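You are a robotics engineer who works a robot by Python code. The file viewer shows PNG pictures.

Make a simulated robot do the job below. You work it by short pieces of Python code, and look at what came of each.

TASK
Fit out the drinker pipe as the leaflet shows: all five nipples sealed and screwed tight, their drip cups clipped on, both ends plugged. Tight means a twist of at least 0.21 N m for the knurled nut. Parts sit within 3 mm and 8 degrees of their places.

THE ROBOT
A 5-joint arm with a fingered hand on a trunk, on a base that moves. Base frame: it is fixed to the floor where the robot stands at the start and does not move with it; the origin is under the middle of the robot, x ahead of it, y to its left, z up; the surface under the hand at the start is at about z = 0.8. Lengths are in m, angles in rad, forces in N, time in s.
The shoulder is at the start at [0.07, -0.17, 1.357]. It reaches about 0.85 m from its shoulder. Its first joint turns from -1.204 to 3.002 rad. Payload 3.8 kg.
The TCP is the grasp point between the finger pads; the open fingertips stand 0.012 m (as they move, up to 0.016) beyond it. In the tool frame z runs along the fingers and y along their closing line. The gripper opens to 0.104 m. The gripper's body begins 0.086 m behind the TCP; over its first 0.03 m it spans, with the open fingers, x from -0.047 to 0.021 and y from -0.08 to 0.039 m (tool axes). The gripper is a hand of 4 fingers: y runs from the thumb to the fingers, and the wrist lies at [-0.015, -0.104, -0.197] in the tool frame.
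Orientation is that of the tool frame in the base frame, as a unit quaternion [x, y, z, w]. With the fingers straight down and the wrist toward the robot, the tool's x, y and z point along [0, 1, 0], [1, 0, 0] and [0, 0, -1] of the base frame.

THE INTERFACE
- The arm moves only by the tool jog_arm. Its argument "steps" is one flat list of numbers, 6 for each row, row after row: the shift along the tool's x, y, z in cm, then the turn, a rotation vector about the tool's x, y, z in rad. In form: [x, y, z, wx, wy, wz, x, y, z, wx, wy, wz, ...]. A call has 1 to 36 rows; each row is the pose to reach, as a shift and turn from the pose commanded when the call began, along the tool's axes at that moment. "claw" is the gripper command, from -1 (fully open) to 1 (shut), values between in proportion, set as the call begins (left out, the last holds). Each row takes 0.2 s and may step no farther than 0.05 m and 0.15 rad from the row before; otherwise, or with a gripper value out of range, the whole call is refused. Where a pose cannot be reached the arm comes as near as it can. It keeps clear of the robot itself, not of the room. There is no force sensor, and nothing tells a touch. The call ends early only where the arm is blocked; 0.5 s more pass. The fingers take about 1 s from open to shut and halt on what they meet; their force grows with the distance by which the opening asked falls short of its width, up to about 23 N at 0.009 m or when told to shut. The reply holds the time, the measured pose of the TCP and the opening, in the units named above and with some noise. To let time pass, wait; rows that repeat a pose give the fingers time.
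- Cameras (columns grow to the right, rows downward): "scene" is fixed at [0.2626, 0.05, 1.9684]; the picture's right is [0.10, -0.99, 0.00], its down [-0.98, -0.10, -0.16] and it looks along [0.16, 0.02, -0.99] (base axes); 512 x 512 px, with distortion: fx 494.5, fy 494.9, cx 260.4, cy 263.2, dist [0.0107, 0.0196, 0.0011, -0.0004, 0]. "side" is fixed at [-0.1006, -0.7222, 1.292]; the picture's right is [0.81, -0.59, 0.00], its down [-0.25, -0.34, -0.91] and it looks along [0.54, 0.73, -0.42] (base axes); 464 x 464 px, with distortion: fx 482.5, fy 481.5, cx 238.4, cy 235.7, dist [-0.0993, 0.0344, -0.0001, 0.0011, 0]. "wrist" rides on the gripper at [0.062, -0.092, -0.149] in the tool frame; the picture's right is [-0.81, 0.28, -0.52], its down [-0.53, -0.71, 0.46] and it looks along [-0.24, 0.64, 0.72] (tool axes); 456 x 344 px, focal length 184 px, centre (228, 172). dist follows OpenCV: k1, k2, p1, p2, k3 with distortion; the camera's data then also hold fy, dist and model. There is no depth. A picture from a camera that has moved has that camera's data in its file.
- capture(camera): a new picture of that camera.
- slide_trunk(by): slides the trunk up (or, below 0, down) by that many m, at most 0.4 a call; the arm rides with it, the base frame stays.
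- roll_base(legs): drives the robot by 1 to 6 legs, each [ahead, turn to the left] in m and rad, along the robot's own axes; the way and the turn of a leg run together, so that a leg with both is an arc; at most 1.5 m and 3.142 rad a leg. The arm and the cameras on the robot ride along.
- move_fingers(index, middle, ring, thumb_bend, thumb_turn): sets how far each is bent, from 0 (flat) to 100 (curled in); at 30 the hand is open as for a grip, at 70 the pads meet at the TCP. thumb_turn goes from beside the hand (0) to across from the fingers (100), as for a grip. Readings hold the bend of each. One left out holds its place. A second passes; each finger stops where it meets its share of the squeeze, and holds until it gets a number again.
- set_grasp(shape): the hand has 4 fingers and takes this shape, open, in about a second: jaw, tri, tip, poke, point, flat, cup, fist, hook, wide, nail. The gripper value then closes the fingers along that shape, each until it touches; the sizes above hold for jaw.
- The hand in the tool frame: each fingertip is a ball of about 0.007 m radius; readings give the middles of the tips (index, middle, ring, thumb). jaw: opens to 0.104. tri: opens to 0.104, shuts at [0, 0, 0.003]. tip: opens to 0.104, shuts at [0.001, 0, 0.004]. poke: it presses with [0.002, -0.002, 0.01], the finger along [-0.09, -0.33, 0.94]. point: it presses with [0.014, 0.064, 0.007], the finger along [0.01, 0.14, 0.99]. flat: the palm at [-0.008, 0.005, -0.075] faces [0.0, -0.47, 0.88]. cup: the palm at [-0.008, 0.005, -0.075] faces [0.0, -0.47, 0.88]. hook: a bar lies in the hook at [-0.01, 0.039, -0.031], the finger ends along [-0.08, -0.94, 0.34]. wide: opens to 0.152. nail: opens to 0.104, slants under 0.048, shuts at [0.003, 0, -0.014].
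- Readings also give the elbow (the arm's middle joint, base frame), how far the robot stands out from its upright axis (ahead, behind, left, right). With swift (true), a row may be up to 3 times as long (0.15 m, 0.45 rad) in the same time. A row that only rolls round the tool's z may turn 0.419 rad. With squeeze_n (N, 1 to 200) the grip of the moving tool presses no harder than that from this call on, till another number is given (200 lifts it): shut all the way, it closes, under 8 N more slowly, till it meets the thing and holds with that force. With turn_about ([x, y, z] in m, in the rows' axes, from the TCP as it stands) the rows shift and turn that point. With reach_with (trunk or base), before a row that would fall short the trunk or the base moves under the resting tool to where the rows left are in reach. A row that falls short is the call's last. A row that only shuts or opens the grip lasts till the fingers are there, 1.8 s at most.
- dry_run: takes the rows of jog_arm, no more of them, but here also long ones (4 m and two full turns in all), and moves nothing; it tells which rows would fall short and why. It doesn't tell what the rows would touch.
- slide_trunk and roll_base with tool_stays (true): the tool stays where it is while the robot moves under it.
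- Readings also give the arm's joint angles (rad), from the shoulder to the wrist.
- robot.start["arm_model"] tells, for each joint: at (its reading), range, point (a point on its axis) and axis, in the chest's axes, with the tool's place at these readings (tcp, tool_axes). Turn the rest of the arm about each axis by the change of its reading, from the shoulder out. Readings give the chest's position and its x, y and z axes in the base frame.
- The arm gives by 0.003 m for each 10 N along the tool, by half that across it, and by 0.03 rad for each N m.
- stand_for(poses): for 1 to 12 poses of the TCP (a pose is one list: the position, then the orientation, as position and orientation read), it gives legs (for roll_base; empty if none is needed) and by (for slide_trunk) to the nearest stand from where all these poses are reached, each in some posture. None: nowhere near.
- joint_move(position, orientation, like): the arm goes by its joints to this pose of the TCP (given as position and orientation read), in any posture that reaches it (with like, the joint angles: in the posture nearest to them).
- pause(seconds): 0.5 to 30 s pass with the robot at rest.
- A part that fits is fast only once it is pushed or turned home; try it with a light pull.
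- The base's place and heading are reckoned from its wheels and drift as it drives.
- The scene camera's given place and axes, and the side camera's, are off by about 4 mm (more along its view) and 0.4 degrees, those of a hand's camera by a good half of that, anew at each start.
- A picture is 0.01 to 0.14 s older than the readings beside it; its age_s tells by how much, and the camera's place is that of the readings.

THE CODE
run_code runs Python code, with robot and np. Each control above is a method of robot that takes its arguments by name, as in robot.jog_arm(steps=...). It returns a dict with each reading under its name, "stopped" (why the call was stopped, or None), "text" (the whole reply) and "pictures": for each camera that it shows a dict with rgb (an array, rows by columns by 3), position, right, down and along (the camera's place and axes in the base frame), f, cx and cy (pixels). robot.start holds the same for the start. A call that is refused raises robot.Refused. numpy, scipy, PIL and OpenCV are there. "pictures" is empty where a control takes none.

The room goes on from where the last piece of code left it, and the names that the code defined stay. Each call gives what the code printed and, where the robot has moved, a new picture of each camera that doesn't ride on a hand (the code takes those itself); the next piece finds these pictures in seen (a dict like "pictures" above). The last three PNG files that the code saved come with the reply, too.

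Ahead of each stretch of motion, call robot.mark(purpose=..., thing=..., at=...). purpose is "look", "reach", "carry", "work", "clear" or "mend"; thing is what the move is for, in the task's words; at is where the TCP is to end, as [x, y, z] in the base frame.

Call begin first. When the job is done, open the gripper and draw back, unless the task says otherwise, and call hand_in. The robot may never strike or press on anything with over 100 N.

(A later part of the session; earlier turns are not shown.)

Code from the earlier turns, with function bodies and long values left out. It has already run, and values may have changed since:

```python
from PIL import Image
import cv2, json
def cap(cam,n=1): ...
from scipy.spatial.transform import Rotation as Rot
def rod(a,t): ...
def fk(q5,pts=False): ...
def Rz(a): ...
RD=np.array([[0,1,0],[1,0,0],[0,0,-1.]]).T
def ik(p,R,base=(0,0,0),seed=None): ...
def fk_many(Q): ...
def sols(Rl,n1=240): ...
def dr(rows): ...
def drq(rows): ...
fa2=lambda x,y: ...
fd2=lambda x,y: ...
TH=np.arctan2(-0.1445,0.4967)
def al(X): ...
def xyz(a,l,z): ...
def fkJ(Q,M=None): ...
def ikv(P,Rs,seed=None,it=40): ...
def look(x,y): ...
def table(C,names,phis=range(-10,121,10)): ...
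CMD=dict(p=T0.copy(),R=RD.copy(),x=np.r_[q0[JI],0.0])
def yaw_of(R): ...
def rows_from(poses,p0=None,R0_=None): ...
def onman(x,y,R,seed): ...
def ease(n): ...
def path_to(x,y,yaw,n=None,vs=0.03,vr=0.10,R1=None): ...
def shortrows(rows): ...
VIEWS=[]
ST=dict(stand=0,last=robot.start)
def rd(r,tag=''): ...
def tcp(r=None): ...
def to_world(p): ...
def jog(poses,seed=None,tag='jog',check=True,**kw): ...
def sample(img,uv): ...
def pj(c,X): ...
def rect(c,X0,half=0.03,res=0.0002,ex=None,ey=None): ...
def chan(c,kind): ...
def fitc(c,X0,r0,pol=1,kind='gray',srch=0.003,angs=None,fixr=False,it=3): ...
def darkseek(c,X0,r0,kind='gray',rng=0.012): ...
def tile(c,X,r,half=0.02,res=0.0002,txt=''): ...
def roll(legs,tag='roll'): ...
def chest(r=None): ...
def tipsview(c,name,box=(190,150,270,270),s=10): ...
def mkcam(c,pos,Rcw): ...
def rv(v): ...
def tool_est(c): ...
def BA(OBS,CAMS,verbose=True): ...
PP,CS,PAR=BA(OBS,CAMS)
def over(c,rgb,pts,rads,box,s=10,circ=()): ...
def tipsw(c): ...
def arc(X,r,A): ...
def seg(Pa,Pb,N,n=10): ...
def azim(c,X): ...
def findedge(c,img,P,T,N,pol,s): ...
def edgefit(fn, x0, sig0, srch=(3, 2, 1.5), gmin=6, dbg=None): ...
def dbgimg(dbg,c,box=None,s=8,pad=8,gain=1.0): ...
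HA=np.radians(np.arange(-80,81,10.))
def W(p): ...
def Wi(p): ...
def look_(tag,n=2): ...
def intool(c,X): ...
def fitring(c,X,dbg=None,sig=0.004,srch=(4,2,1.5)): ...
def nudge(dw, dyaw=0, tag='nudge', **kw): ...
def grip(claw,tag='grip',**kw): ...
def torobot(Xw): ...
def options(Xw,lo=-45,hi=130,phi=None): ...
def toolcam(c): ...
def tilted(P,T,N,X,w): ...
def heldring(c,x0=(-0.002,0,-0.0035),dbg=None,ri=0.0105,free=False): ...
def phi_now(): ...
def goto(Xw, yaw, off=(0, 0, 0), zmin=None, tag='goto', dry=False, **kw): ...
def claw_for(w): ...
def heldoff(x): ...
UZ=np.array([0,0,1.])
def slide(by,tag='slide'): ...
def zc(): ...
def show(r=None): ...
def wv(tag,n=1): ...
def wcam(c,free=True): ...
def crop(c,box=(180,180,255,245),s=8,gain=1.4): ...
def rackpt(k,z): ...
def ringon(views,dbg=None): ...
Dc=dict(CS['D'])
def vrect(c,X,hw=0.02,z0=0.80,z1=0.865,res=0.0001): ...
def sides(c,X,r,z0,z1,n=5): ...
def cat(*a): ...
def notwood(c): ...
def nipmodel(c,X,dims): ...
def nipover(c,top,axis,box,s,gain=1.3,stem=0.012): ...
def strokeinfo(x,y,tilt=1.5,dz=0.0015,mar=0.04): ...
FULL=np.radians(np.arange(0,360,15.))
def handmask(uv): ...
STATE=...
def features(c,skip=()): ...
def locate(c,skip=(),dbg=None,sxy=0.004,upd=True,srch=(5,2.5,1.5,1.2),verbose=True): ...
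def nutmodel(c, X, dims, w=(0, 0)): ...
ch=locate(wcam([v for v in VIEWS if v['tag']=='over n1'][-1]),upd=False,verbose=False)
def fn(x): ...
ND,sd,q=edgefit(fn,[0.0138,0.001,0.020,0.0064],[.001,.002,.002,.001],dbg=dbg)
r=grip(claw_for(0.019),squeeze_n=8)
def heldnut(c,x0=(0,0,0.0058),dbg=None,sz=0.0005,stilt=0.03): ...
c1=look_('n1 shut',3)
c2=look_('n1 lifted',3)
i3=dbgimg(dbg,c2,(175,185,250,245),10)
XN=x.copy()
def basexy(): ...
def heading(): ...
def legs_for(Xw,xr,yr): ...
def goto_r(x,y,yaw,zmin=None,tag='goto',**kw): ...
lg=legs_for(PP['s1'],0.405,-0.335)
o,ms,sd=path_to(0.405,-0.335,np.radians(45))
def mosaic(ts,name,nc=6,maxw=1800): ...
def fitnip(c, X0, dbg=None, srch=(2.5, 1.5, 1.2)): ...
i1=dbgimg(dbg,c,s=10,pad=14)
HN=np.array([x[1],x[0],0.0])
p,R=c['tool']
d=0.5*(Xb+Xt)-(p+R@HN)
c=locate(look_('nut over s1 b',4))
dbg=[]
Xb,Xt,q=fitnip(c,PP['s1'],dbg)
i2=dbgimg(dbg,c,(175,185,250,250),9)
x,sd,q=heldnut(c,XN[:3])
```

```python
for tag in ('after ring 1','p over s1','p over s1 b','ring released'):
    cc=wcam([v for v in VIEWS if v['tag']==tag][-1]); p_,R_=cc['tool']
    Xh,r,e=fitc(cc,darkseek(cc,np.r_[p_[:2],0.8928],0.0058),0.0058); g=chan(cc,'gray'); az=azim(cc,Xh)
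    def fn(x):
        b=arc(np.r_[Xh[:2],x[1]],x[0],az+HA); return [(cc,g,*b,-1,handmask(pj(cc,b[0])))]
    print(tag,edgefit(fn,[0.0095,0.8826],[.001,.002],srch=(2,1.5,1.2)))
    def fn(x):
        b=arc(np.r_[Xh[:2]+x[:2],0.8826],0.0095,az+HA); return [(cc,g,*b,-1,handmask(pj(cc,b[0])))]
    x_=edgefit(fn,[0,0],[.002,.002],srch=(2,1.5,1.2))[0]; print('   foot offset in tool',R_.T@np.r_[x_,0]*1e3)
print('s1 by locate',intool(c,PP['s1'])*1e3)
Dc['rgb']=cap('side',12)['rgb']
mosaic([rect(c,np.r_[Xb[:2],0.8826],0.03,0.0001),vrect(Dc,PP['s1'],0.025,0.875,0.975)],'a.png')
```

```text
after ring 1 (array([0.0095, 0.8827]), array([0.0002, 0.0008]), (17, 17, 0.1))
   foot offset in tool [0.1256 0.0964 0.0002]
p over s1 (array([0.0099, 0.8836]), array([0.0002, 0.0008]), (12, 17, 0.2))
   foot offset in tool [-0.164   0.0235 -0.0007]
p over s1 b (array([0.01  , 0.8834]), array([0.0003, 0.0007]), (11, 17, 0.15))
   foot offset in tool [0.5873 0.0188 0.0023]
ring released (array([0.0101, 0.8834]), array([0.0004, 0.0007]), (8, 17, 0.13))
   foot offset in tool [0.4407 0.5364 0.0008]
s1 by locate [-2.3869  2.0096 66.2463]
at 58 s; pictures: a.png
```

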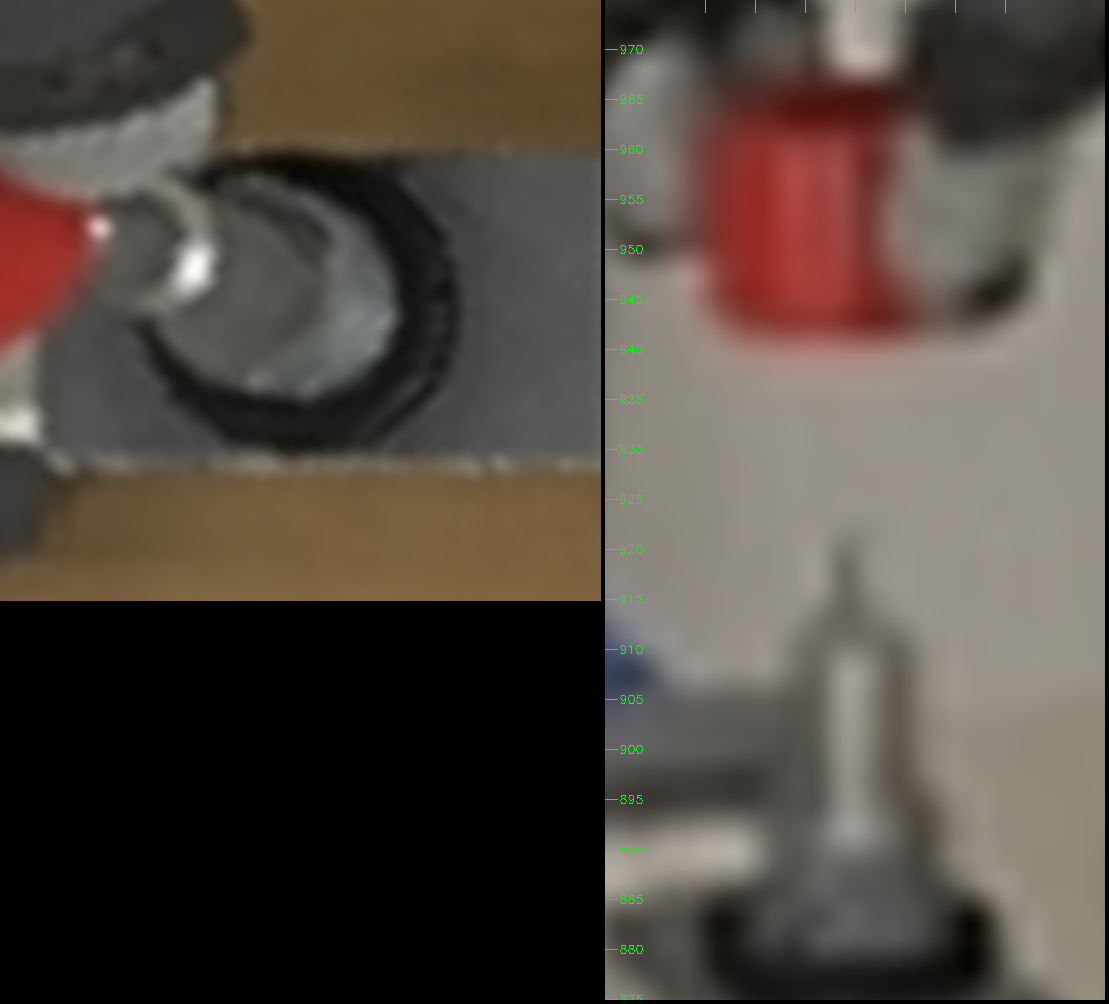

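```python
def fitfoot(c,X0,dbg=None,ring=False):
    g=chan(c,'gray'); az=azim(c,X0)
    def fn(x):
        b=arc(np.r_[X0[:2]+x[:2],0.8834],0.0099,az+HA); return [(c,g,*b,-1,handmask(pj(c,b[0])))]
    x,sd,q=edgefit(fn,[0,0],[.002,.002],dbg=dbg,srch=(2.5,1.5,1.2),gmin=5); return np.r_[X0[:2]+x,0.8928],q
p,R=c['tool']; dz=nudge(R@np.array([-0.0020,0.0013,0])); slide(0.927-0.0008-zc()); show()
c=locate(look_('nut low s1',4)); dbg=[]; Xb,q=fitfoot(c,PP['s1'],dbg); print('foot in tool',intool(c,Xb)*1e3,q,'model',intool(c,PP['s1'])*1e3,'z',c['tool'][0][2]); i2=dbgimg(dbg,c,(175,185,250,250),9)
x,sd,q=heldnut(c,XN[:3]); print('held',x*1e3,q); Dc['rgb']=cap('side',12)['rgb']
mosaic([i2,vrect(Dc,PP['s1'],0.025,0.875,0.94)],'a.png')
```

```text
t 59.3 table [0.5232 0.3906 0.924 ] zc 0.9262 dz -2.2 yaw_t 106.4 rad [0.004 0.004 0.003] w 0.0222 bend [63.0, 62.0, 100.0, 61.0, 100.0]
locate [-0.  -1.8  1.  -0.9 -0.2  1.8] +- [0.3 0.1 0.4 1.4 1.5 0.9] (70, 87, 0.24) ['e1', 'e2', 'g2', 'g3', 'g4']
foot in tool [-1.3085  0.659  33.8543] (3, 17, 0.16) model [-0.3349  0.4039 33.8718] z 0.9266619403518992
held [-0.3013 -1.2265  6.4672 17.8879 28.1054] (32, 63, 0.1)
at 59 s; pictures: scene, side, a.png
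```

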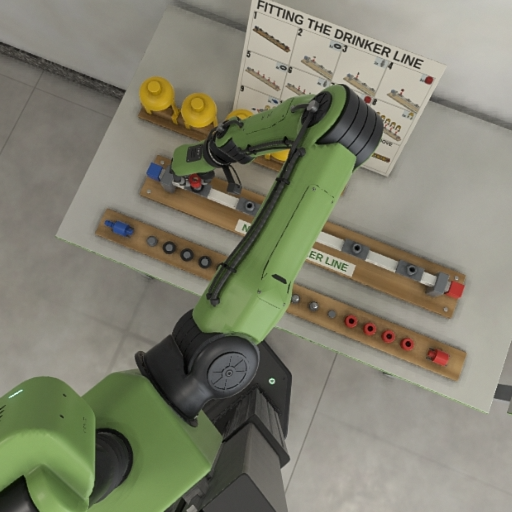

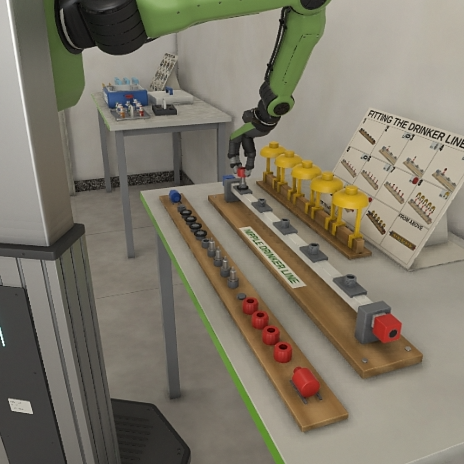

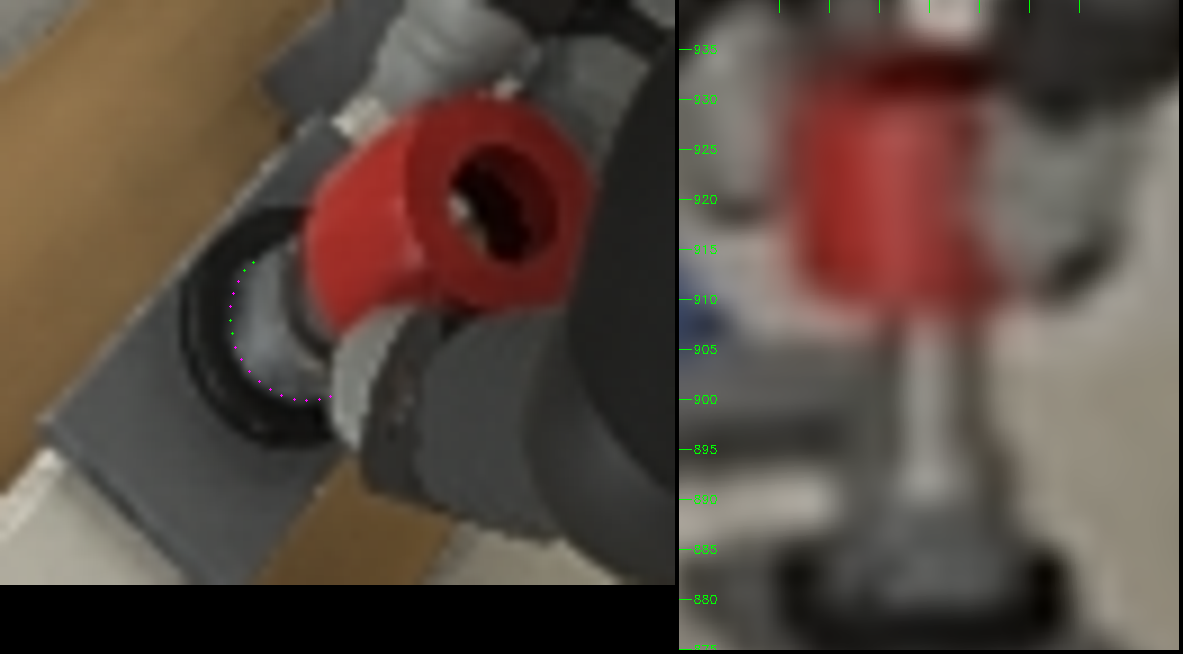

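```python
def nutstate(tag,k='s1',n=3,show_=True,x0=None):
    c=locate(look_(tag,n),upd=False,verbose=False,sxy=0.002); dbg=[]
    x,sd,q=heldnut(c,(XN if x0 is None else x0)[:3],dbg=dbg,sz=0.002); p,R=c['tool']; top=p+R@RD.T@x[:3]
    if show_: print(tag,'tcp z %.4f (zc %.4f)'%(p[2],zc()),'nut in hand',np.round(x*1e3,1),'top-s',np.round(R.T@np.r_[(top-PP[k])[:2],0]*1e3,1)[:2],'top z %.4f'%top[2],q)
    return c,x,dbg
robot.mark(purpose='carry',thing='knurled nut 1',at=[float(v) for v in Wi(PP['s1'])+[0,0,0.01]])
slide(-0.0222); show(); print(ST['last']['fingertips'])
c,x,dbg=nutstate('nut on boss'); Dc['rgb']=cap('side',12)['rgb']
mosaic([dbgimg(dbg,c,(175,185,250,250),9),vrect(Dc,PP['s1'],0.025,0.87,0.93)],'a.png')
```

```text
t 60.3 table [0.5237 0.389  0.9039] zc 0.9040 dz -0.1 yaw_t 106.5 rad [0.004 0.004 0.003] w 0.0221 bend [64.0, 63.0, 100.0, 61.0, 100.0]
[[0.0081, 0.0159, 0.0029], [-0.0089, 0.0171, 0.0033], [-0.0246, -0.004, -0.0648], [0.0008, -0.019, 0.0031]]
nut on boss tcp z 0.9040 (zc 0.9040) nut in hand [ -1.3  -0.2   7.8  -7.1 -43.7] top-s [ 0.  -1.4] top z 0.9118 (33, 63, 0.11)
at 60 s; pictures: scene, side, a.png
```

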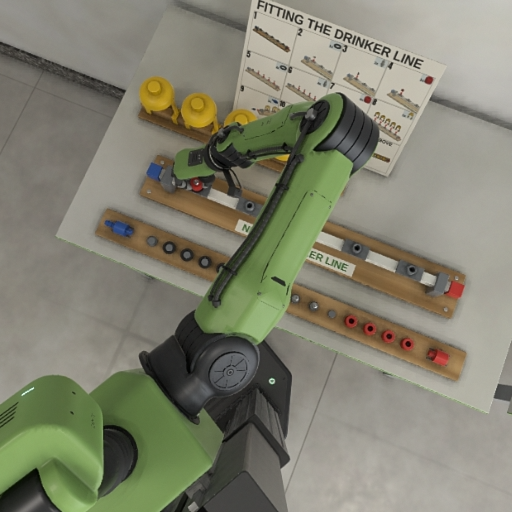

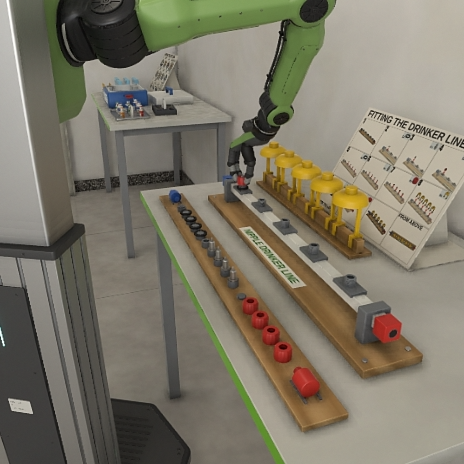

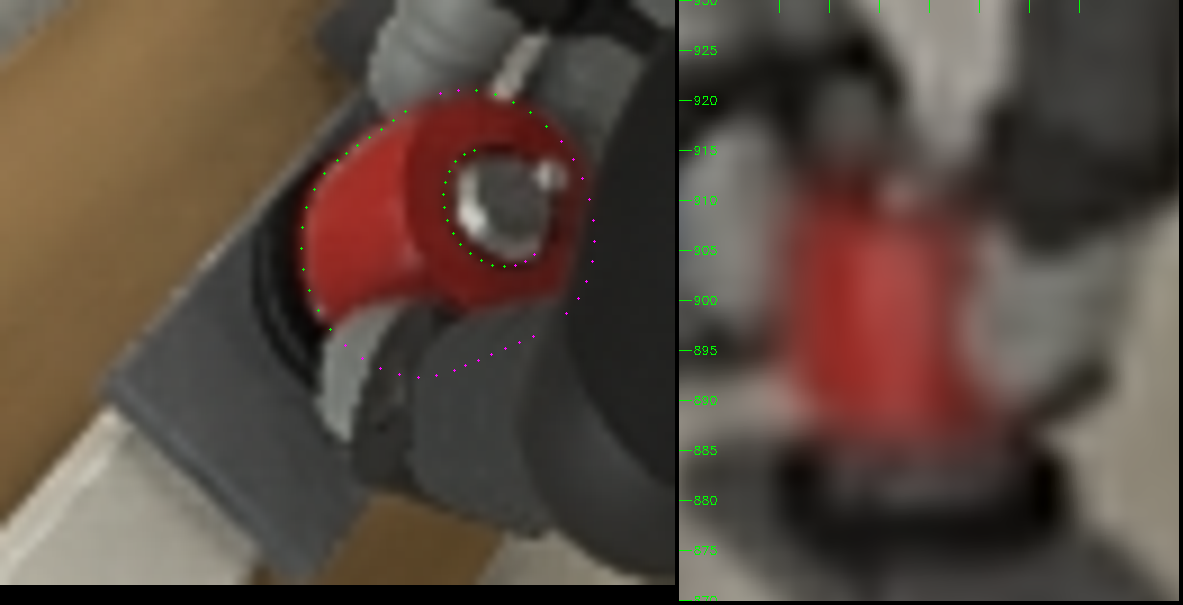

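```python
def nutpix(c):
    # where the nut sits in the hand, with its height in the hand held fixed
    x,sd,q=heldnut(c,XN[:3],sz=1e-5,stilt=0.01); return np.round(x*1e3,1)
def nutz(c,k,z0,dbg=None,sxy=0.0004):
    rd_=chan(c,'red');Rr=chan(c,'R')
    def fn(x):
        o,h=nutmodel(c,np.r_[PP[k][:2]+x[:2],x[2]],ND); uv=pj(c,o[0]); keep=(uv[:,0]<236.5-0.28*(uv[:,1]-210))*1.0
        return [(c,rd_,*o,-1,keep),(c,Rr,*h,1)]
    return edgefit(fn,[0,0,z0],[sxy,sxy,.003],dbg=dbg,srch=(2.5,1.5,1.2),gmin=10)
print('before',nutpix(c),nutz(c,'s1',0.910))
slide(-0.004); show(); print(ST['last']['fingertips'])
c=locate(look_('nut pressed',4),upd=False,sxy=0.002); dbg=[]; print(c['tool'][0][2],nutpix(c),nutz(c,'s1',0.907,dbg)); Dc['rgb']=cap('side',12)['rgb']
mosaic([dbgimg(dbg,c,(175,185,250,250),9),vrect(Dc,PP['s1'],0.025,0.87,0.93)],'a.png')
```

```text
before [ -0.5  -0.6   6.2   0.7 -13.2] (array([ 0.0005, -0.0003,  0.9097]), array([0.0002, 0.0003, 0.0006]), (31, 63, 0.18))
t 61.0 table [0.5244 0.388  0.8998] zc 0.9000 dz -0.2 yaw_t 106.3 rad [ 0.002  0.002 -0.001] w 0.0222 bend [64.0, 63.0, 100.0, 62.0, 100.0]
[[0.0081, 0.0159, 0.0029], [-0.0089, 0.0171, 0.0033], [-0.0246, -0.004, -0.0648], [0.001, -0.018, 0.003]]
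locate [-1.2  1.6  1.4 -0.6  0.5  3.7] +- [0.2 0.1 0.4 1.3 1.4 0.9] (59, 82, 0.2) ['e1', 'e2', 'g2', 'g3', 'g4']
0.9013311051486008 [ 0.3 -1.   6.2  4.9  4.2] (array([-0.0001, -0.0002,  0.9087]), array([0.0002, 0.0003, 0.0005]), (31, 63, 0.11))
at 61 s; pictures: scene, side, a.png
```

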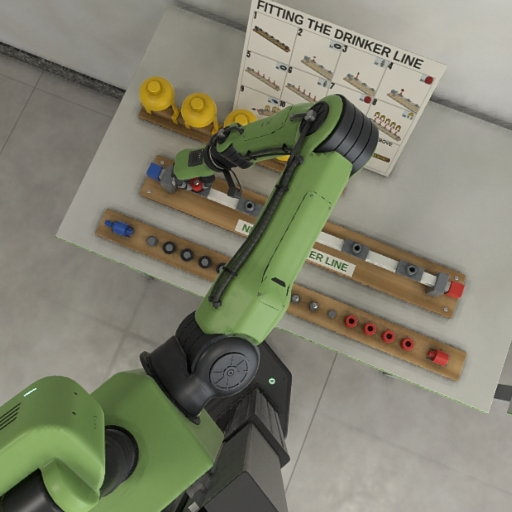

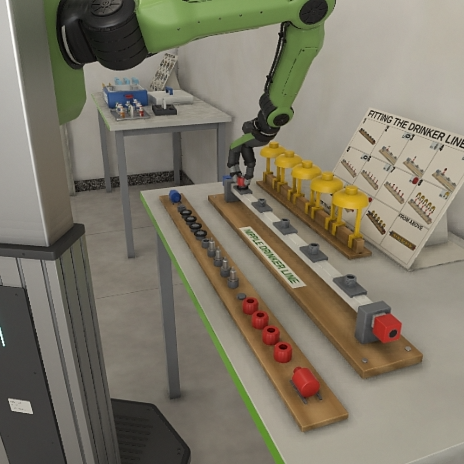

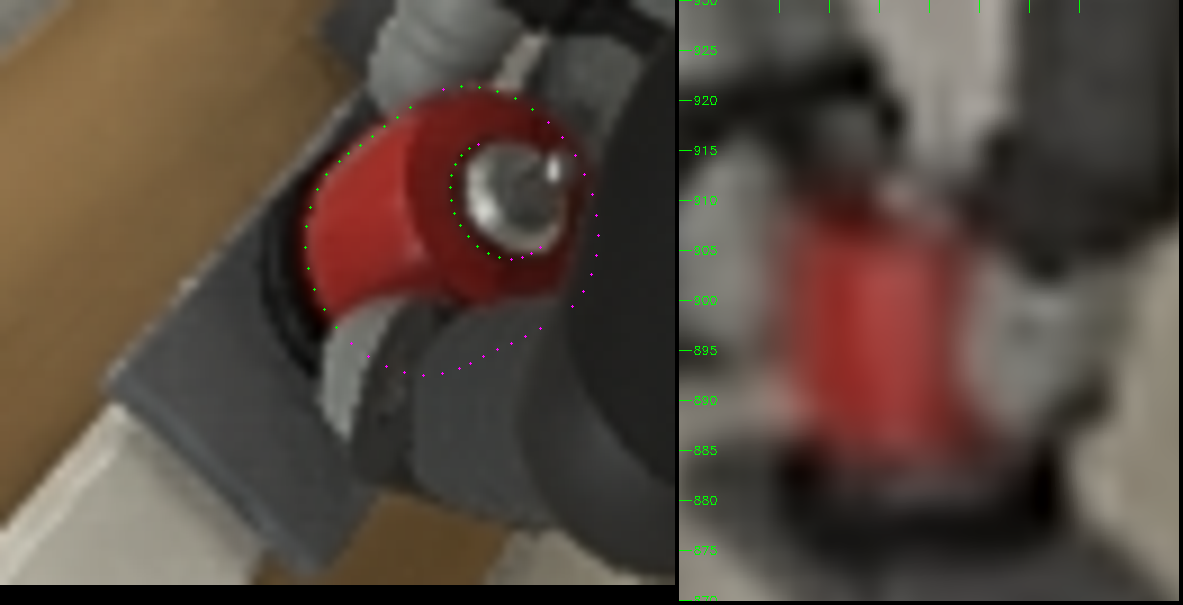

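```python
def stroke_plan(Pxy,off,yaws,hdes,wt=1.0,wz=1.0):
    # Pxy: axis in chest axes, off: nut point in tool axes, hdes: wanted depth of that point under the chest (per yaw)
    yaws=np.radians(np.asarray(yaws,float)); N=len(yaws); Rb=Rot.from_euler('z',yaws[:,None]).as_matrix()@RD
    def hh(tau,seed=None):
        Rt=Rot.from_rotvec(np.c_[tau,np.zeros(N)]).as_matrix()@Rb; o=Rt@off
        X,m=ikv(np.c_[Pxy[0]-o[:,0],Pxy[1]-o[:,1],-o[:,2]],Rt,seed=seed); return X,m,Rt,o
    tau=np.zeros((N,2)); X,m,Rt,o=hh(tau)
    for it in range(3):
        S=np.array([(hh(tau+e,X)[0][:,5]-X[:,5])/0.002 for e in ([.002,0],[0,.002])]).T
        e0=X[:,5]-np.einsum('ni,ni->n',S,tau)-hdes
        a=(np.radians(wt)/(wz*1e-3))**2
        tau=-(a*e0/(1+a*(S**2).sum(1)))[:,None]*S
        X,m,Rt,o=hh(tau,X)
    poses=[(np.array([Pxy[0]-o[i,0],Pxy[1]-o[i,1],-X[i,5]-o[i,2]]),Rt[i]) for i in range(N)]
    return poses,X,m,np.degrees(np.linalg.norm(tau,axis=1)),(X[:,5]-hdes)*1e3
OFFN=np.array([-0.0008,0.0,0.0035])
Pn=CMD['p']+CMD['R']@OFFN; print(Pn)
ys=np.arange(45,-21,-5)
for dH in (0,0.002,0.004):
    o,X,m,t,e=stroke_plan(Pn,OFFN,ys,-Pn[2]+dH+0*ys); print(dH,'\n tilt',np.round(t,1),'\n down',np.round(e,1),'\n mar',np.round(m,2))
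print(np.round((stroke_plan(Pn,OFFN,ys,-Pn[2]+0*ys,wt=1e-4)[4]),1))
```

```text
[ 0.408  -0.3417 -0.3742]
0 
 tilt [0.  1.4 2.5 2.7 2.9 3.3 2.6 1.7 0.9 0.3 0.3 0.7 1.6 3. ] 
 down [-0.   1.1  2.5  4.4  5.   3.1  1.8  0.9  0.4  0.1  0.1  0.1  0.3  0.4] 
 mar [0.26 0.27 0.28 0.29 0.3  0.3  0.29 0.27 0.26 0.23 0.2  0.17 0.14 0.11]
0.002 
 tilt [0.9 0.3 1.4 1.7 1.8 2.2 1.6 0.8 0.1 0.3 0.2 0.3 1.3 2.8] 
 down [-0.7  0.3  1.5  3.   3.4  2.3  1.2  0.5  0.1 -0.1 -0.1  0.1  0.2  0.4] 
 mar [0.26 0.27 0.28 0.28 0.29 0.29 0.28 0.27 0.25 0.22 0.19 0.16 0.13 0.1 ]
0.004 
 tilt [1.9 0.6 0.3 0.8 1.  1.1 0.6 0.  0.6 0.9 0.7 0.1 0.9 2.5] 
 down [-1.4 -0.6  0.4  1.5  1.9  1.2  0.5 -0.  -0.3 -0.3 -0.2 -0.   0.2  0.3] 
 mar [0.25 0.26 0.27 0.28 0.28 0.28 0.27 0.26 0.24 0.21 0.19 0.16 0.12 0.09]
[-0.   2.7  4.7  6.   6.5  6.2  5.3  3.9  2.3  1.1  1.1  3.4  9.9 23.9]
at 61 s; pictures: none, as the robot has not moved
```

```python
robot.mark(purpose='work',thing='knurled nut 1',at=[float(v) for v in tcp()[0]])
slide(0.003)
HD=-Pn[2]+0.003
ys=np.r_[43,np.linspace(38,-12,9)]
o,X,m,t,e=stroke_plan(Pn,OFFN,ys,HD+0*ys); jog(o,X[-1],'stroke'); show(); print(ST['last']['fingertips'])
c=locate(look_('stroke 1 end',4),upd=False,sxy=0.002); dbg=[]; print(c['tool'][0][2],nutpix(c),nutz(c,'s1',0.908,dbg)); i1=dbgimg(dbg,c,(175,180,250,250),8)
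grip(claw_for(0.038)); show()
c=locate(look_('stroke 1 open',4),upd=False,sxy=0.002); dbg=[]; print(c['tool'][0][2],nutpix(c),nutz(c,'s1',0.908,dbg)); i2=dbgimg(dbg,c,(175,180,250,250),8)
Dc['rgb']=cap('side',12)['rgb']
mosaic([i1,i2,vrect(Dc,PP['s1'],0.025,0.87,0.93)],'a.png')
```

```text
t 64.2 table [0.5235 0.3902 0.8994] zc 0.8999 dz -0.5 yaw_t 49.3 rad [ 0.003 -0.002 -0.   ] w 0.0219 bend [64.0, 62.0, 100.0, 62.0, 100.0]
[[0.0081, 0.0159, 0.0029], [-0.009, 0.0184, 0.0032], [-0.0246, -0.004, -0.0648], [0.001, -0.018, 0.003]]
locate [ 0.1 -0.4  1.3  0.4  0.5  0.4] +- [0.2 0.1 0.2 1.5 1.4 0.8] (36, 58, 0.29) ['e1', 'e2', 'g2', 'g3']
0.9010836409648093 [ 0.9 -1.5  6.2  5.6 11.9] (array([-0.0002, -0.0003,  0.9101]), array([0.0004, 0.0001, 0.0006]), (35, 63, 0.19))
t 65.4 table [0.5241 0.3882 0.8993] zc 0.8999 dz -0.6 yaw_t 49.3 rad [0.005 0.003 0.   ] w 0.0376 bend [56.0, 56.0, 96.0, 56.0, 100.0]
locate [ 0.6  0.8  0.4 -0.4 -0.8 -0.1] +- [0.2 0.1 0.3 1.5 1.4 0.9] (41, 58, 0.25) ['e1', 'e2', 'g2', 'g3']
0.9001892313945996 [ 0.9 -0.9  6.2  9.4 15. ] (array([-0.0009, -0.0005,  0.9112]), array([0.0003, 0.0001, 0.0006]), (45, 63, 0.22))
at 65 s; pictures: scene, side, a.png
```

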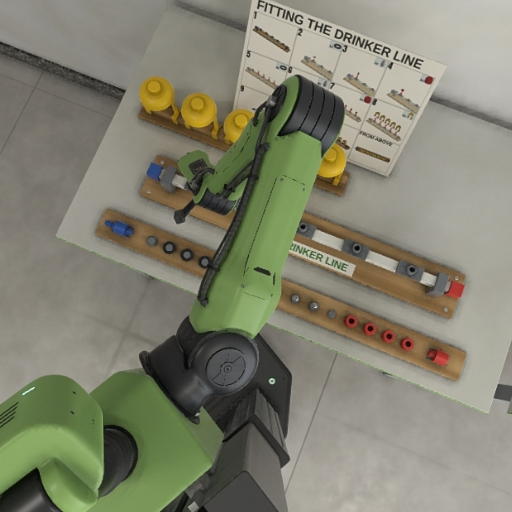

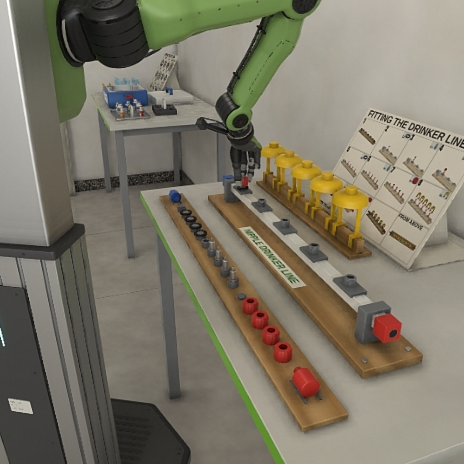

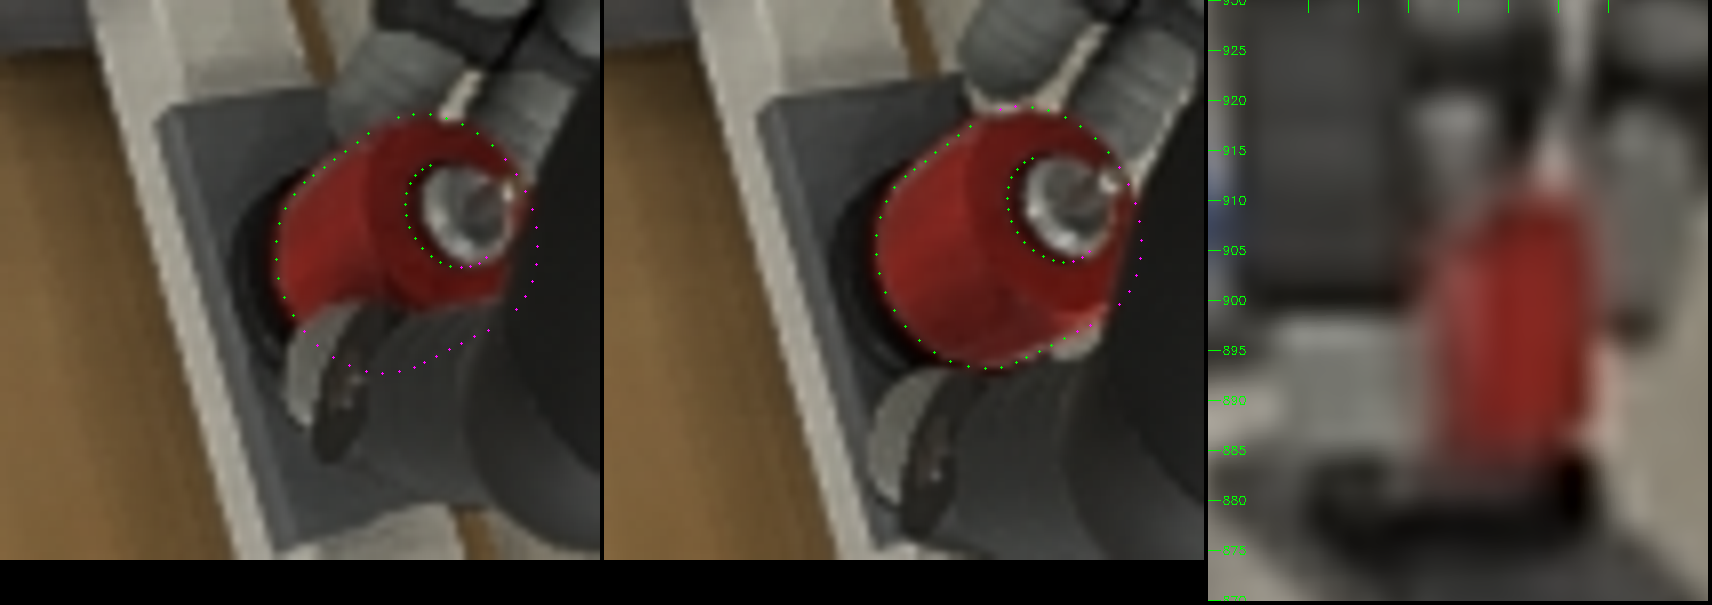

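```python
def nutrel(c,z0=0.908,dbg=None):
    p,R=c['tool']; G=c['rgb'][...,1].astype(float); rd_=chan(c,'red'); X0=p+R@OFFN
    az=azim(c,X0)
    def fn(x):
        ax=X0[:2]+x[:2]; m=arc(np.r_[ax,0.911],0.00595,az+np.radians(np.arange(-120,121,12.)))
        o,h=nutmodel(c,np.r_[ax+x[3:5],x[2]],ND); uv=pj(c,o[0]); keep=(uv[:,0]<236.5-0.28*(uv[:,1]-210))*1.0
        return [(c,G,*m,-1),(c,rd_,*o,-1,keep)]
    x,sd,q=edgefit(fn,[0,0,z0,0,0],[.002,.002,.003,.0002,.0002],dbg=dbg,srch=(2.5,1.5,1.2),gmin=10)
    return x[2],np.r_[X0[:2]+x[:2],x[2]],sd[2],q
ts=[]
for tag in ('nut on boss','nut pressed','stroke 1 end','stroke 1 open'):
    cc=wcam([v for v in VIEWS if v['tag']==tag][-1]); dbg=[]; z,X_,sd,q=nutrel(cc,dbg=dbg); print(tag,round(z*1e3,2),round(sd*1e3,2),q,intool(cc,X_)*1e3)
def back(ya,yb,hd,n=5):
    ys=ya+(yb-ya)*ease(n) ; n=int(np.ceil(abs(yb-ya)*1.3/8)); ys=ya+(yb-ya)*ease(n)
    o,X,m,t,e=stroke_plan(Pn,OFFN,ys,hd+0*ys); return jog(o,X[-1],'back',check=False)
def fwd(ya,yb,hd,drop=0.0,vmax=8.0):
    n=int(np.ceil(abs(yb-ya)*1.3/vmax)); s=ease(n); ys=ya+(yb-ya)*s
    o,X,m,t,e=stroke_plan(Pn,OFFN,ys,hd+drop*s); return jog(o,X[-1],'stroke',check=False)
back(-12,45,HD); show()
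c=look_('stroke 2 before',3); dbg=[]; z,X_,sd,q=nutrel(c,dbg=dbg); print(round(z*1e3,2),q,intool(c,X_)*1e3); ts.append(dbgimg(dbg,c,(185,180,250,245),8))
grip(claw_for(0.019)); show(); print(ST['last']['fingertips'])
fwd(45,-12,HD,0.001); show(); print(ST['last']['fingertips'])
c=look_('stroke 2 end',3); dbg=[]; z,X_,sd,q=nutrel(c,dbg=dbg); print(round(z*1e3,2),q,intool(c,X_)*1e3); ts.append(dbgimg(dbg,c,(185,180,250,245),8))
grip(claw_for(0.036))
c=look_('stroke 2 open',3); dbg=[]; z,X_,sd,q=nutrel(c,dbg=dbg); print(round(z*1e3,2),q,intool(c,X_)*1e3); ts.append(dbgimg(dbg,c,(185,180,250,245),8))
mosaic(ts,'a.png')
```

```text
nut on boss 909.79 0.46 (37, 67, 0.18) [-1.2322 -0.4571 -5.8181]
nut pressed 908.82 0.39 (40, 67, 0.09) [-0.4416 -1.5456 -8.8661]
stroke 1 end 907.93 0.38 (41, 67, 0.1) [-1.2929 -0.8962 -8.1514]
stroke 1 open 907.72 0.42 (48, 67, 0.15) [-0.7415 -0.1684 -7.9664]
t 67.8 table [0.5245 0.3871 0.8997] zc 0.9010 dz -1.3 yaw_t 106.4 rad [0.01  0.003 0.001] w 0.0382 bend [56.0, 56.0, 95.0, 56.0, 100.0]
908.08 (45, 67, 0.11) [-1.318  -0.3641 -7.389 ]
t 69.1 table [0.5247 0.3868 0.8997] zc 0.9010 dz -1.3 yaw_t 106.1 rad [ 0.011  0.002 -0.003] w 0.0246 bend [62.0, 62.0, 98.0, 60.0, 100.0]
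[[0.008, 0.0179, 0.0038], [-0.0094, 0.0185, 0.0035], [-0.0239, -0.0066, -0.0597], [0.0005, -0.0193, 0.0027]]
t 71.6 table [0.524  0.3893 0.8974] zc 0.8990 dz -1.6 yaw_t 49.4 rad [0.001 0.002 0.002] w 0.0217 bend [62.0, 62.0, 100.0, 61.0, 100.0]
[[0.0091, 0.0169, 0.0039], [-0.0093, 0.018, 0.004], [-0.0254, -0.0038, -0.0657], [0.0009, -0.019, 0.003]]
907.77 (40, 67, 0.12) [-1.0835 -0.4856 -9.2038]
907.46 (45, 67, 0.12) [-0.527   0.2379 -8.7208]
at 73 s; pictures: scene, side, a.png
```

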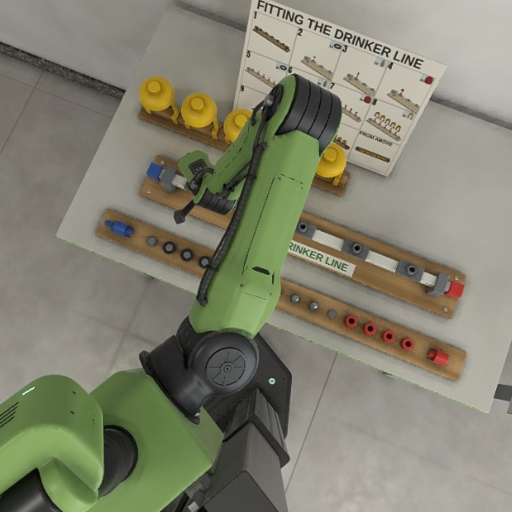

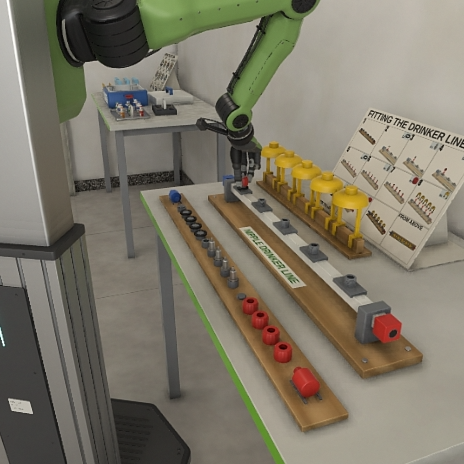

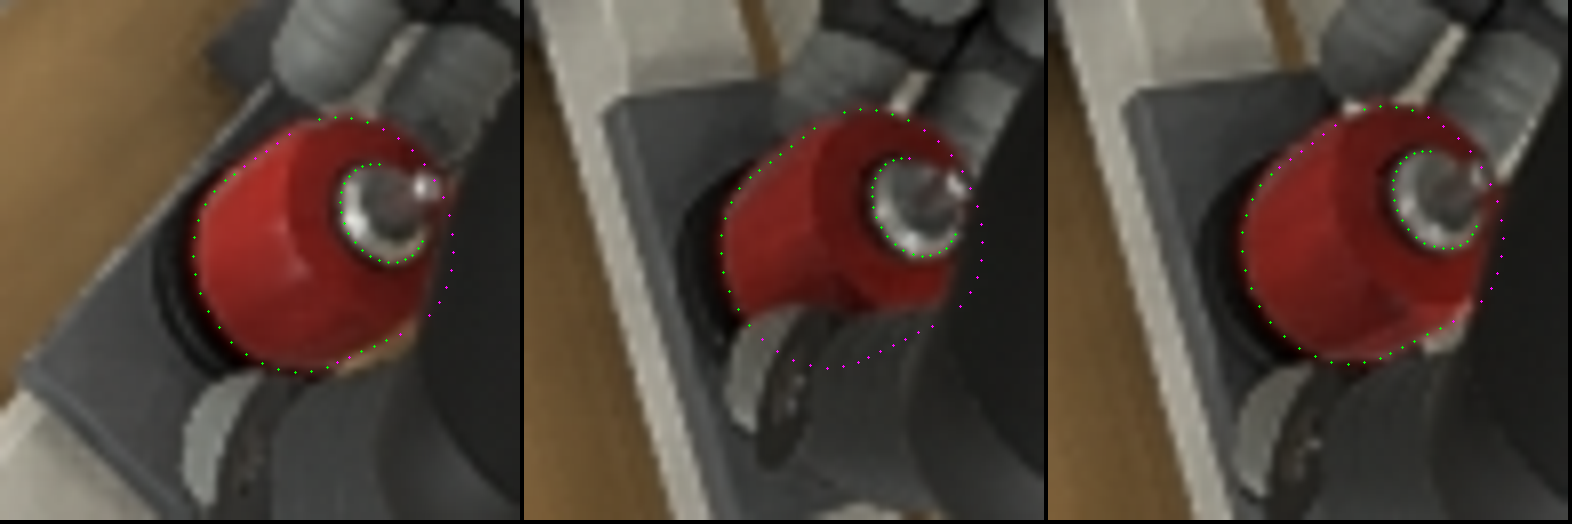

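```python
def seq(ya,yb,hd,drop=0.0,vmax=8.0,tag='stroke',**kw):
    n=int(np.ceil(abs(yb-ya)*1.3/vmax)); s=ease(n); ys=ya+(yb-ya)*s
    o,X,m,t,e=stroke_plan(Pn,OFFN,ys,hd+drop*s)
    if kw: o=[(CMD['p'].copy(),CMD['R'].copy())]+o
    return jog(o,X[-1],tag,check=False,**kw)
def unwrap(c,top,r=0.0138):
    az=azim(c,top); A=az+np.radians(np.arange(-85,85,0.5)); zz=top[2]-np.arange(0.0,0.021,0.00025)
    P=np.stack([top[0]+r*np.cos(A)[None]+0*zz[:,None],top[1]+r*np.sin(A)[None]+0*zz[:,None],zz[:,None]+0*A[None]],-1)
    uv=pj(c,P).astype(np.float32); return cv2.remap(c['rgb'],uv[...,0],uv[...,1],cv2.INTER_CUBIC)
def meas(tag,z0,n=4):
    c=look_(tag,n); z,X_,sd,q=nutrel(c,z0); f=np.array(ST['last']['fingertips']); p,R=tcp(); cc,B=chest()
    er=Rot.from_matrix(B.T@R@CMD['R'].T).as_rotvec()[2]
    print(f'{tag}: top {z*1e3:.2f} in tool {np.round(intool(c,X_)*1e3,1)} w {ST["last"]["grip_width"]} tips x {np.round(f[[0,1,3],0]*1e3,1)} y {np.round(f[[0,1,3],1]*1e3,1)} yawerr {er:.3f} t {ST["last"]["time"]}')
    u=unwrap(c,X_)[...,0].astype(float); u=u/cv2.GaussianBlur(u,(0,0),14); u=np.clip(128+600*(u-1),0,255).astype(np.uint8)
    return z,np.dstack([u]*3),c
us=[];z=0.9075;hd=HD+0.0005
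seq(-12,45,hd,tag='back')
for i in range(3,6):
    z,u,c=meas(f'{i} before',z); us.append(u)
    seq(45,-12,hd,0.0005,claw=claw_for(0.014),squeeze_n=23)
    z,u,c=meas(f'{i} end',z); us.append(u)
    seq(-12,45,hd,tag='back',claw=claw_for(0.036))
z,u,c=meas('6 before',z); us.append(u)
mosaic([cv2.resize(u,None,fx=2,fy=2) for u in us],'a.png',2)
```

```text
3 before: top 908.12 in tool [-0.8 -0.8 -7.5] w 0.0359 tips x [ 8.7 -9.3  0.3] y [ 24.2  24.9 -26.3] yawerr 0.003 t 75.4
3 end: top 906.89 in tool [-1.2 -0.1 -8.1] w 0.0206 tips x [ 9.3 -8.1 -1.1] y [ 15.3  16.9 -17.5] yawerr 0.003 t 78.2
4 before: top 907.79 in tool [-0.5 -0.7 -7.3] w 0.038 tips x [ 8.  -8.8  0.4] y [ 24.5  24.7 -25.5] yawerr 0.005 t 81.6
4 end: top 907.06 in tool [-1.2 -0.  -8.3] w 0.0227 tips x [ 7.9 -9.7 -0.2] y [ 17.2  17.4 -15.5] yawerr 0.006 t 84.7
5 before: top 906.94 in tool [-1.9  0.1 -6.8] w 0.0357 tips x [ 9.2 -9.2  0.7] y [ 25.   24.6 -27.1] yawerr -0.001 t 88.0
5 end: top 906.52 in tool [-1.8 -0.2 -7.3] w 0.0212 tips x [ 7.8 -8.4  0.9] y [ 16.   17.8 -16.9] yawerr 0.007 t 91.4
6 before: top 906.55 in tool [-1.7  0.6 -5.8] w 0.0385 tips x [ 8.7 -7.7 -0.5] y [ 25.2  24.8 -26.2] yawerr -0.001 t 94.9
at 95 s; pictures: scene, side, a.png
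```

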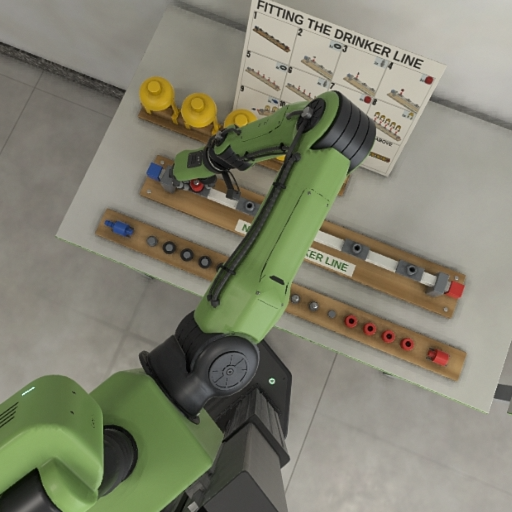

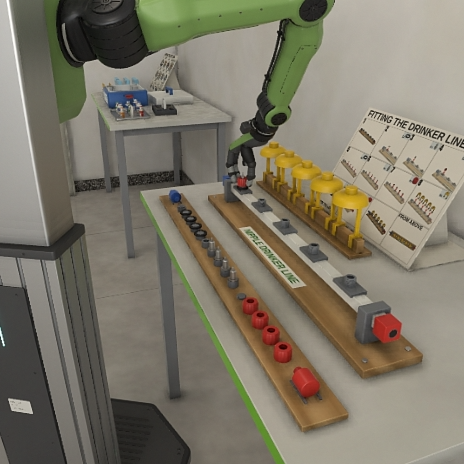

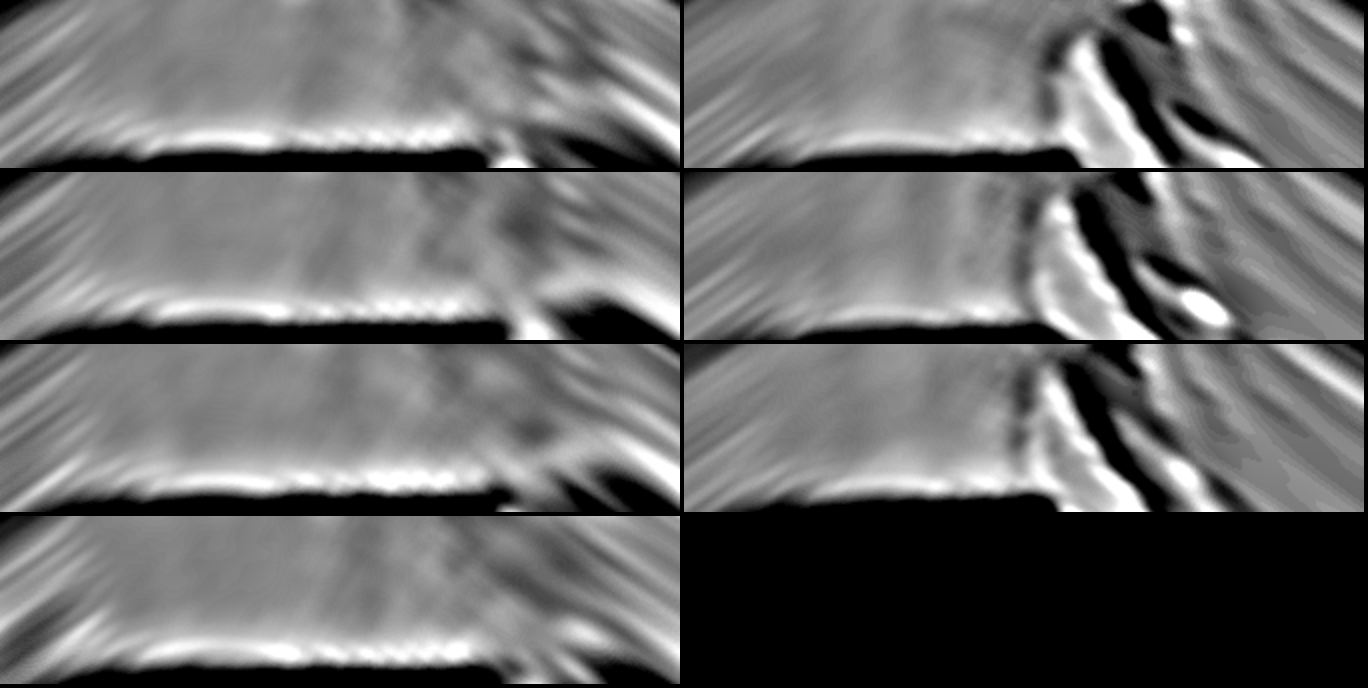

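```python
ims=[]
hd=HD+0.001
for i in range(6,9):
    seq(45,-12,hd,0.0004,claw=claw_for(0.014))
    z,u,c=meas(f'{i} end',z); ims.append(crop(c,(190,175,250,245),6))
    seq(-12,45,hd,tag='back',claw=claw_for(0.036))
    z,u,c=meas(f'{i+1} before',z,8); us.append(u); ims.append(crop(c,(190,175,250,245),6))
mosaic([ims[k] for k in (0,2,4,1,3,5)],'a.png',3)
```

```text
6 end: top 906.17 in tool [-2.1  0.1 -7.6] w 0.0217 tips x [ 8.8 -8.4  0.5] y [ 16.4  17.8 -16.7] yawerr 0.005 t 97.8
7 before: top 906.54 in tool [-1.6  0.2 -6.4] w 0.0387 tips x [ 8.6 -9.3 -0.1] y [ 24.9  24.2 -26.2] yawerr 0.001 t 101.3
7 end: top 905.99 in tool [-1.2 -0.1 -7.7] w 0.0204 tips x [ 9.  -9.2  0.7] y [ 17.5  16.5 -17.7] yawerr 0.003 t 104.4
8 before: top 906.07 in tool [-1.8  0.6 -5.8] w 0.0377 tips x [ 9.  -9.2 -0.3] y [ 25.1  24.9 -26.1] yawerr 0.003 t 107.8
8 end: top 905.25 in tool [-1.6  0.7 -7. ] w 0.0235 tips x [ 9.4 -8.9  1.2] y [ 17.1  19.3 -16.6] yawerr 0.002 t 111.0
9 before: top 905.94 in tool [-1.8  0.4 -5.6] w 0.0351 tips x [ 9.3 -9.4 -0.2] y [ 24.6  25.8 -26.4] yawerr 0.001 t 114.2
at 114 s; pictures: scene, side, a.png
```

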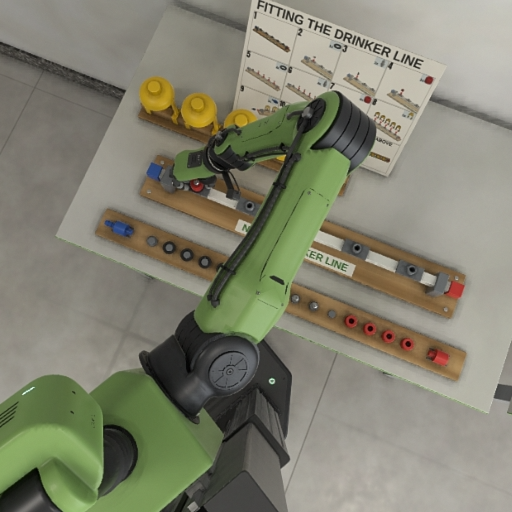

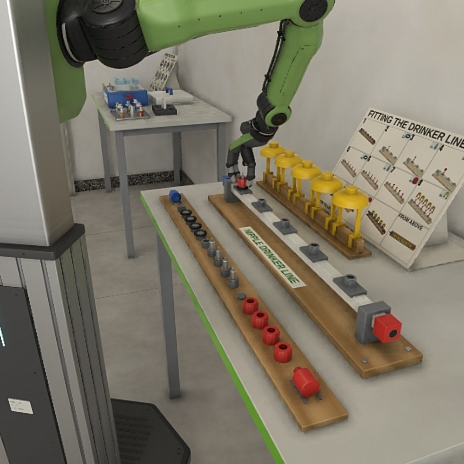

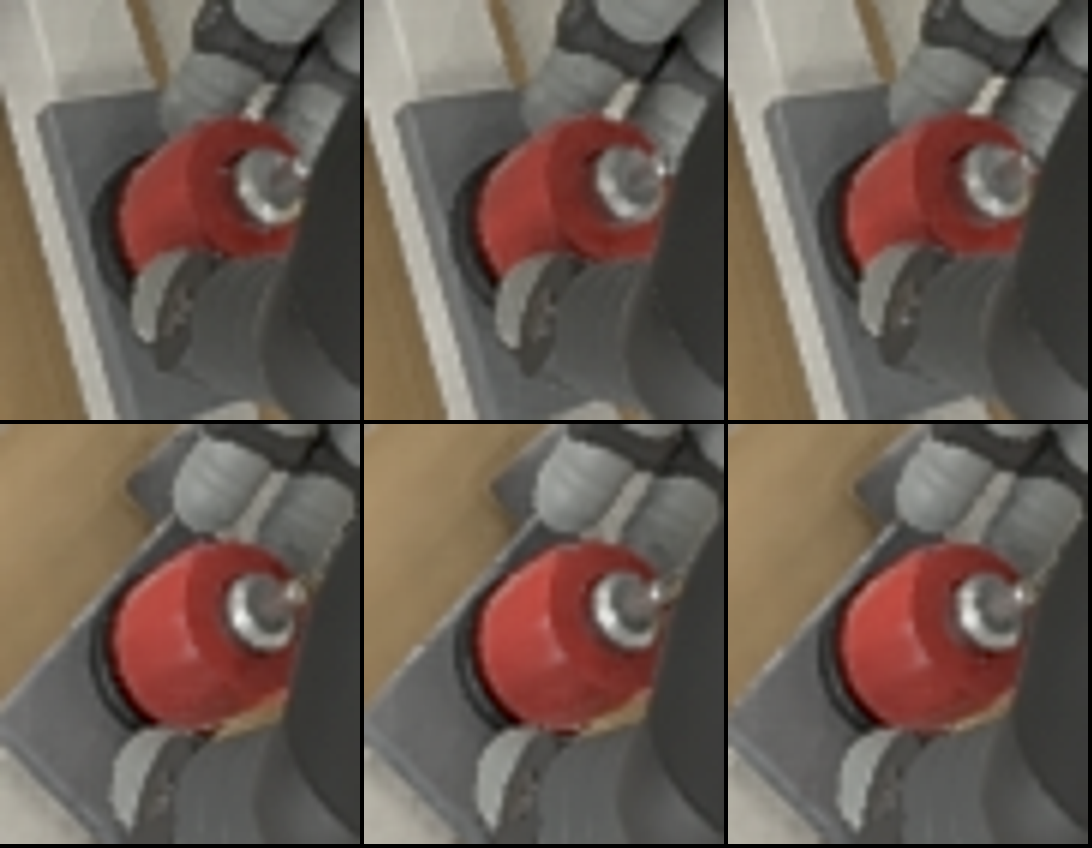

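```python
ims=[]
hd=HD+0.002
for i in range(9,12):
    seq(45,-12,hd,0.0004,claw=claw_for(0.014))
    z,u,c=meas(f'{i} end',z); ims.append(crop(c,(190,175,250,245),6))
    seq(-12,45,hd,tag='back',claw=claw_for(0.036))
    z,u,c=meas(f'{i+1} before',z,8); us.append(u); ims.append(crop(c,(190,175,250,245),6))
mosaic([ims[k] for k in (0,2,4,1,3,5)],'a.png',3)
```

```text
9 end: top 905.09 in tool [-2.  -0.4 -7.3] w 0.0213 tips x [ 9.3 -9.1  0. ] y [ 15.4  18.4 -16.7] yawerr 0.006 t 117.3
10 before: top 905.63 in tool [-1.3  0.3 -6.2] w 0.038 tips x [ 8.3 -8.3 -0.2] y [ 24.5  24.9 -25.5] yawerr 0.001 t 120.9
10 end: top 904.78 in tool [-1.5 -0.1 -7.1] w 0.0209 tips x [ 9.2 -8.8  1.5] y [ 16.2  18.  -16.7] yawerr 0.004 t 123.9
11 before: top 905.26 in tool [-1.7  0.4 -5.7] w 0.0358 tips x [ 9.  -9.3  0. ] y [ 24.6  25.8 -25.9] yawerr 0.001 t 127.2
11 end: top 904.78 in tool [-2.4 -0.  -7.3] w 0.0216 tips x [ 9.2 -8.9 -0.1] y [ 16.6  18.5 -17.5] yawerr 0.009 t 130.4
12 before: top 905.11 in tool [-1.9 -0.5 -5.5] w 0.0344 tips x [ 9.2 -8.8 -0.6] y [ 25.4  24.9 -25.8] yawerr 0.001 t 133.8
at 134 s; pictures: scene, side, a.png
```

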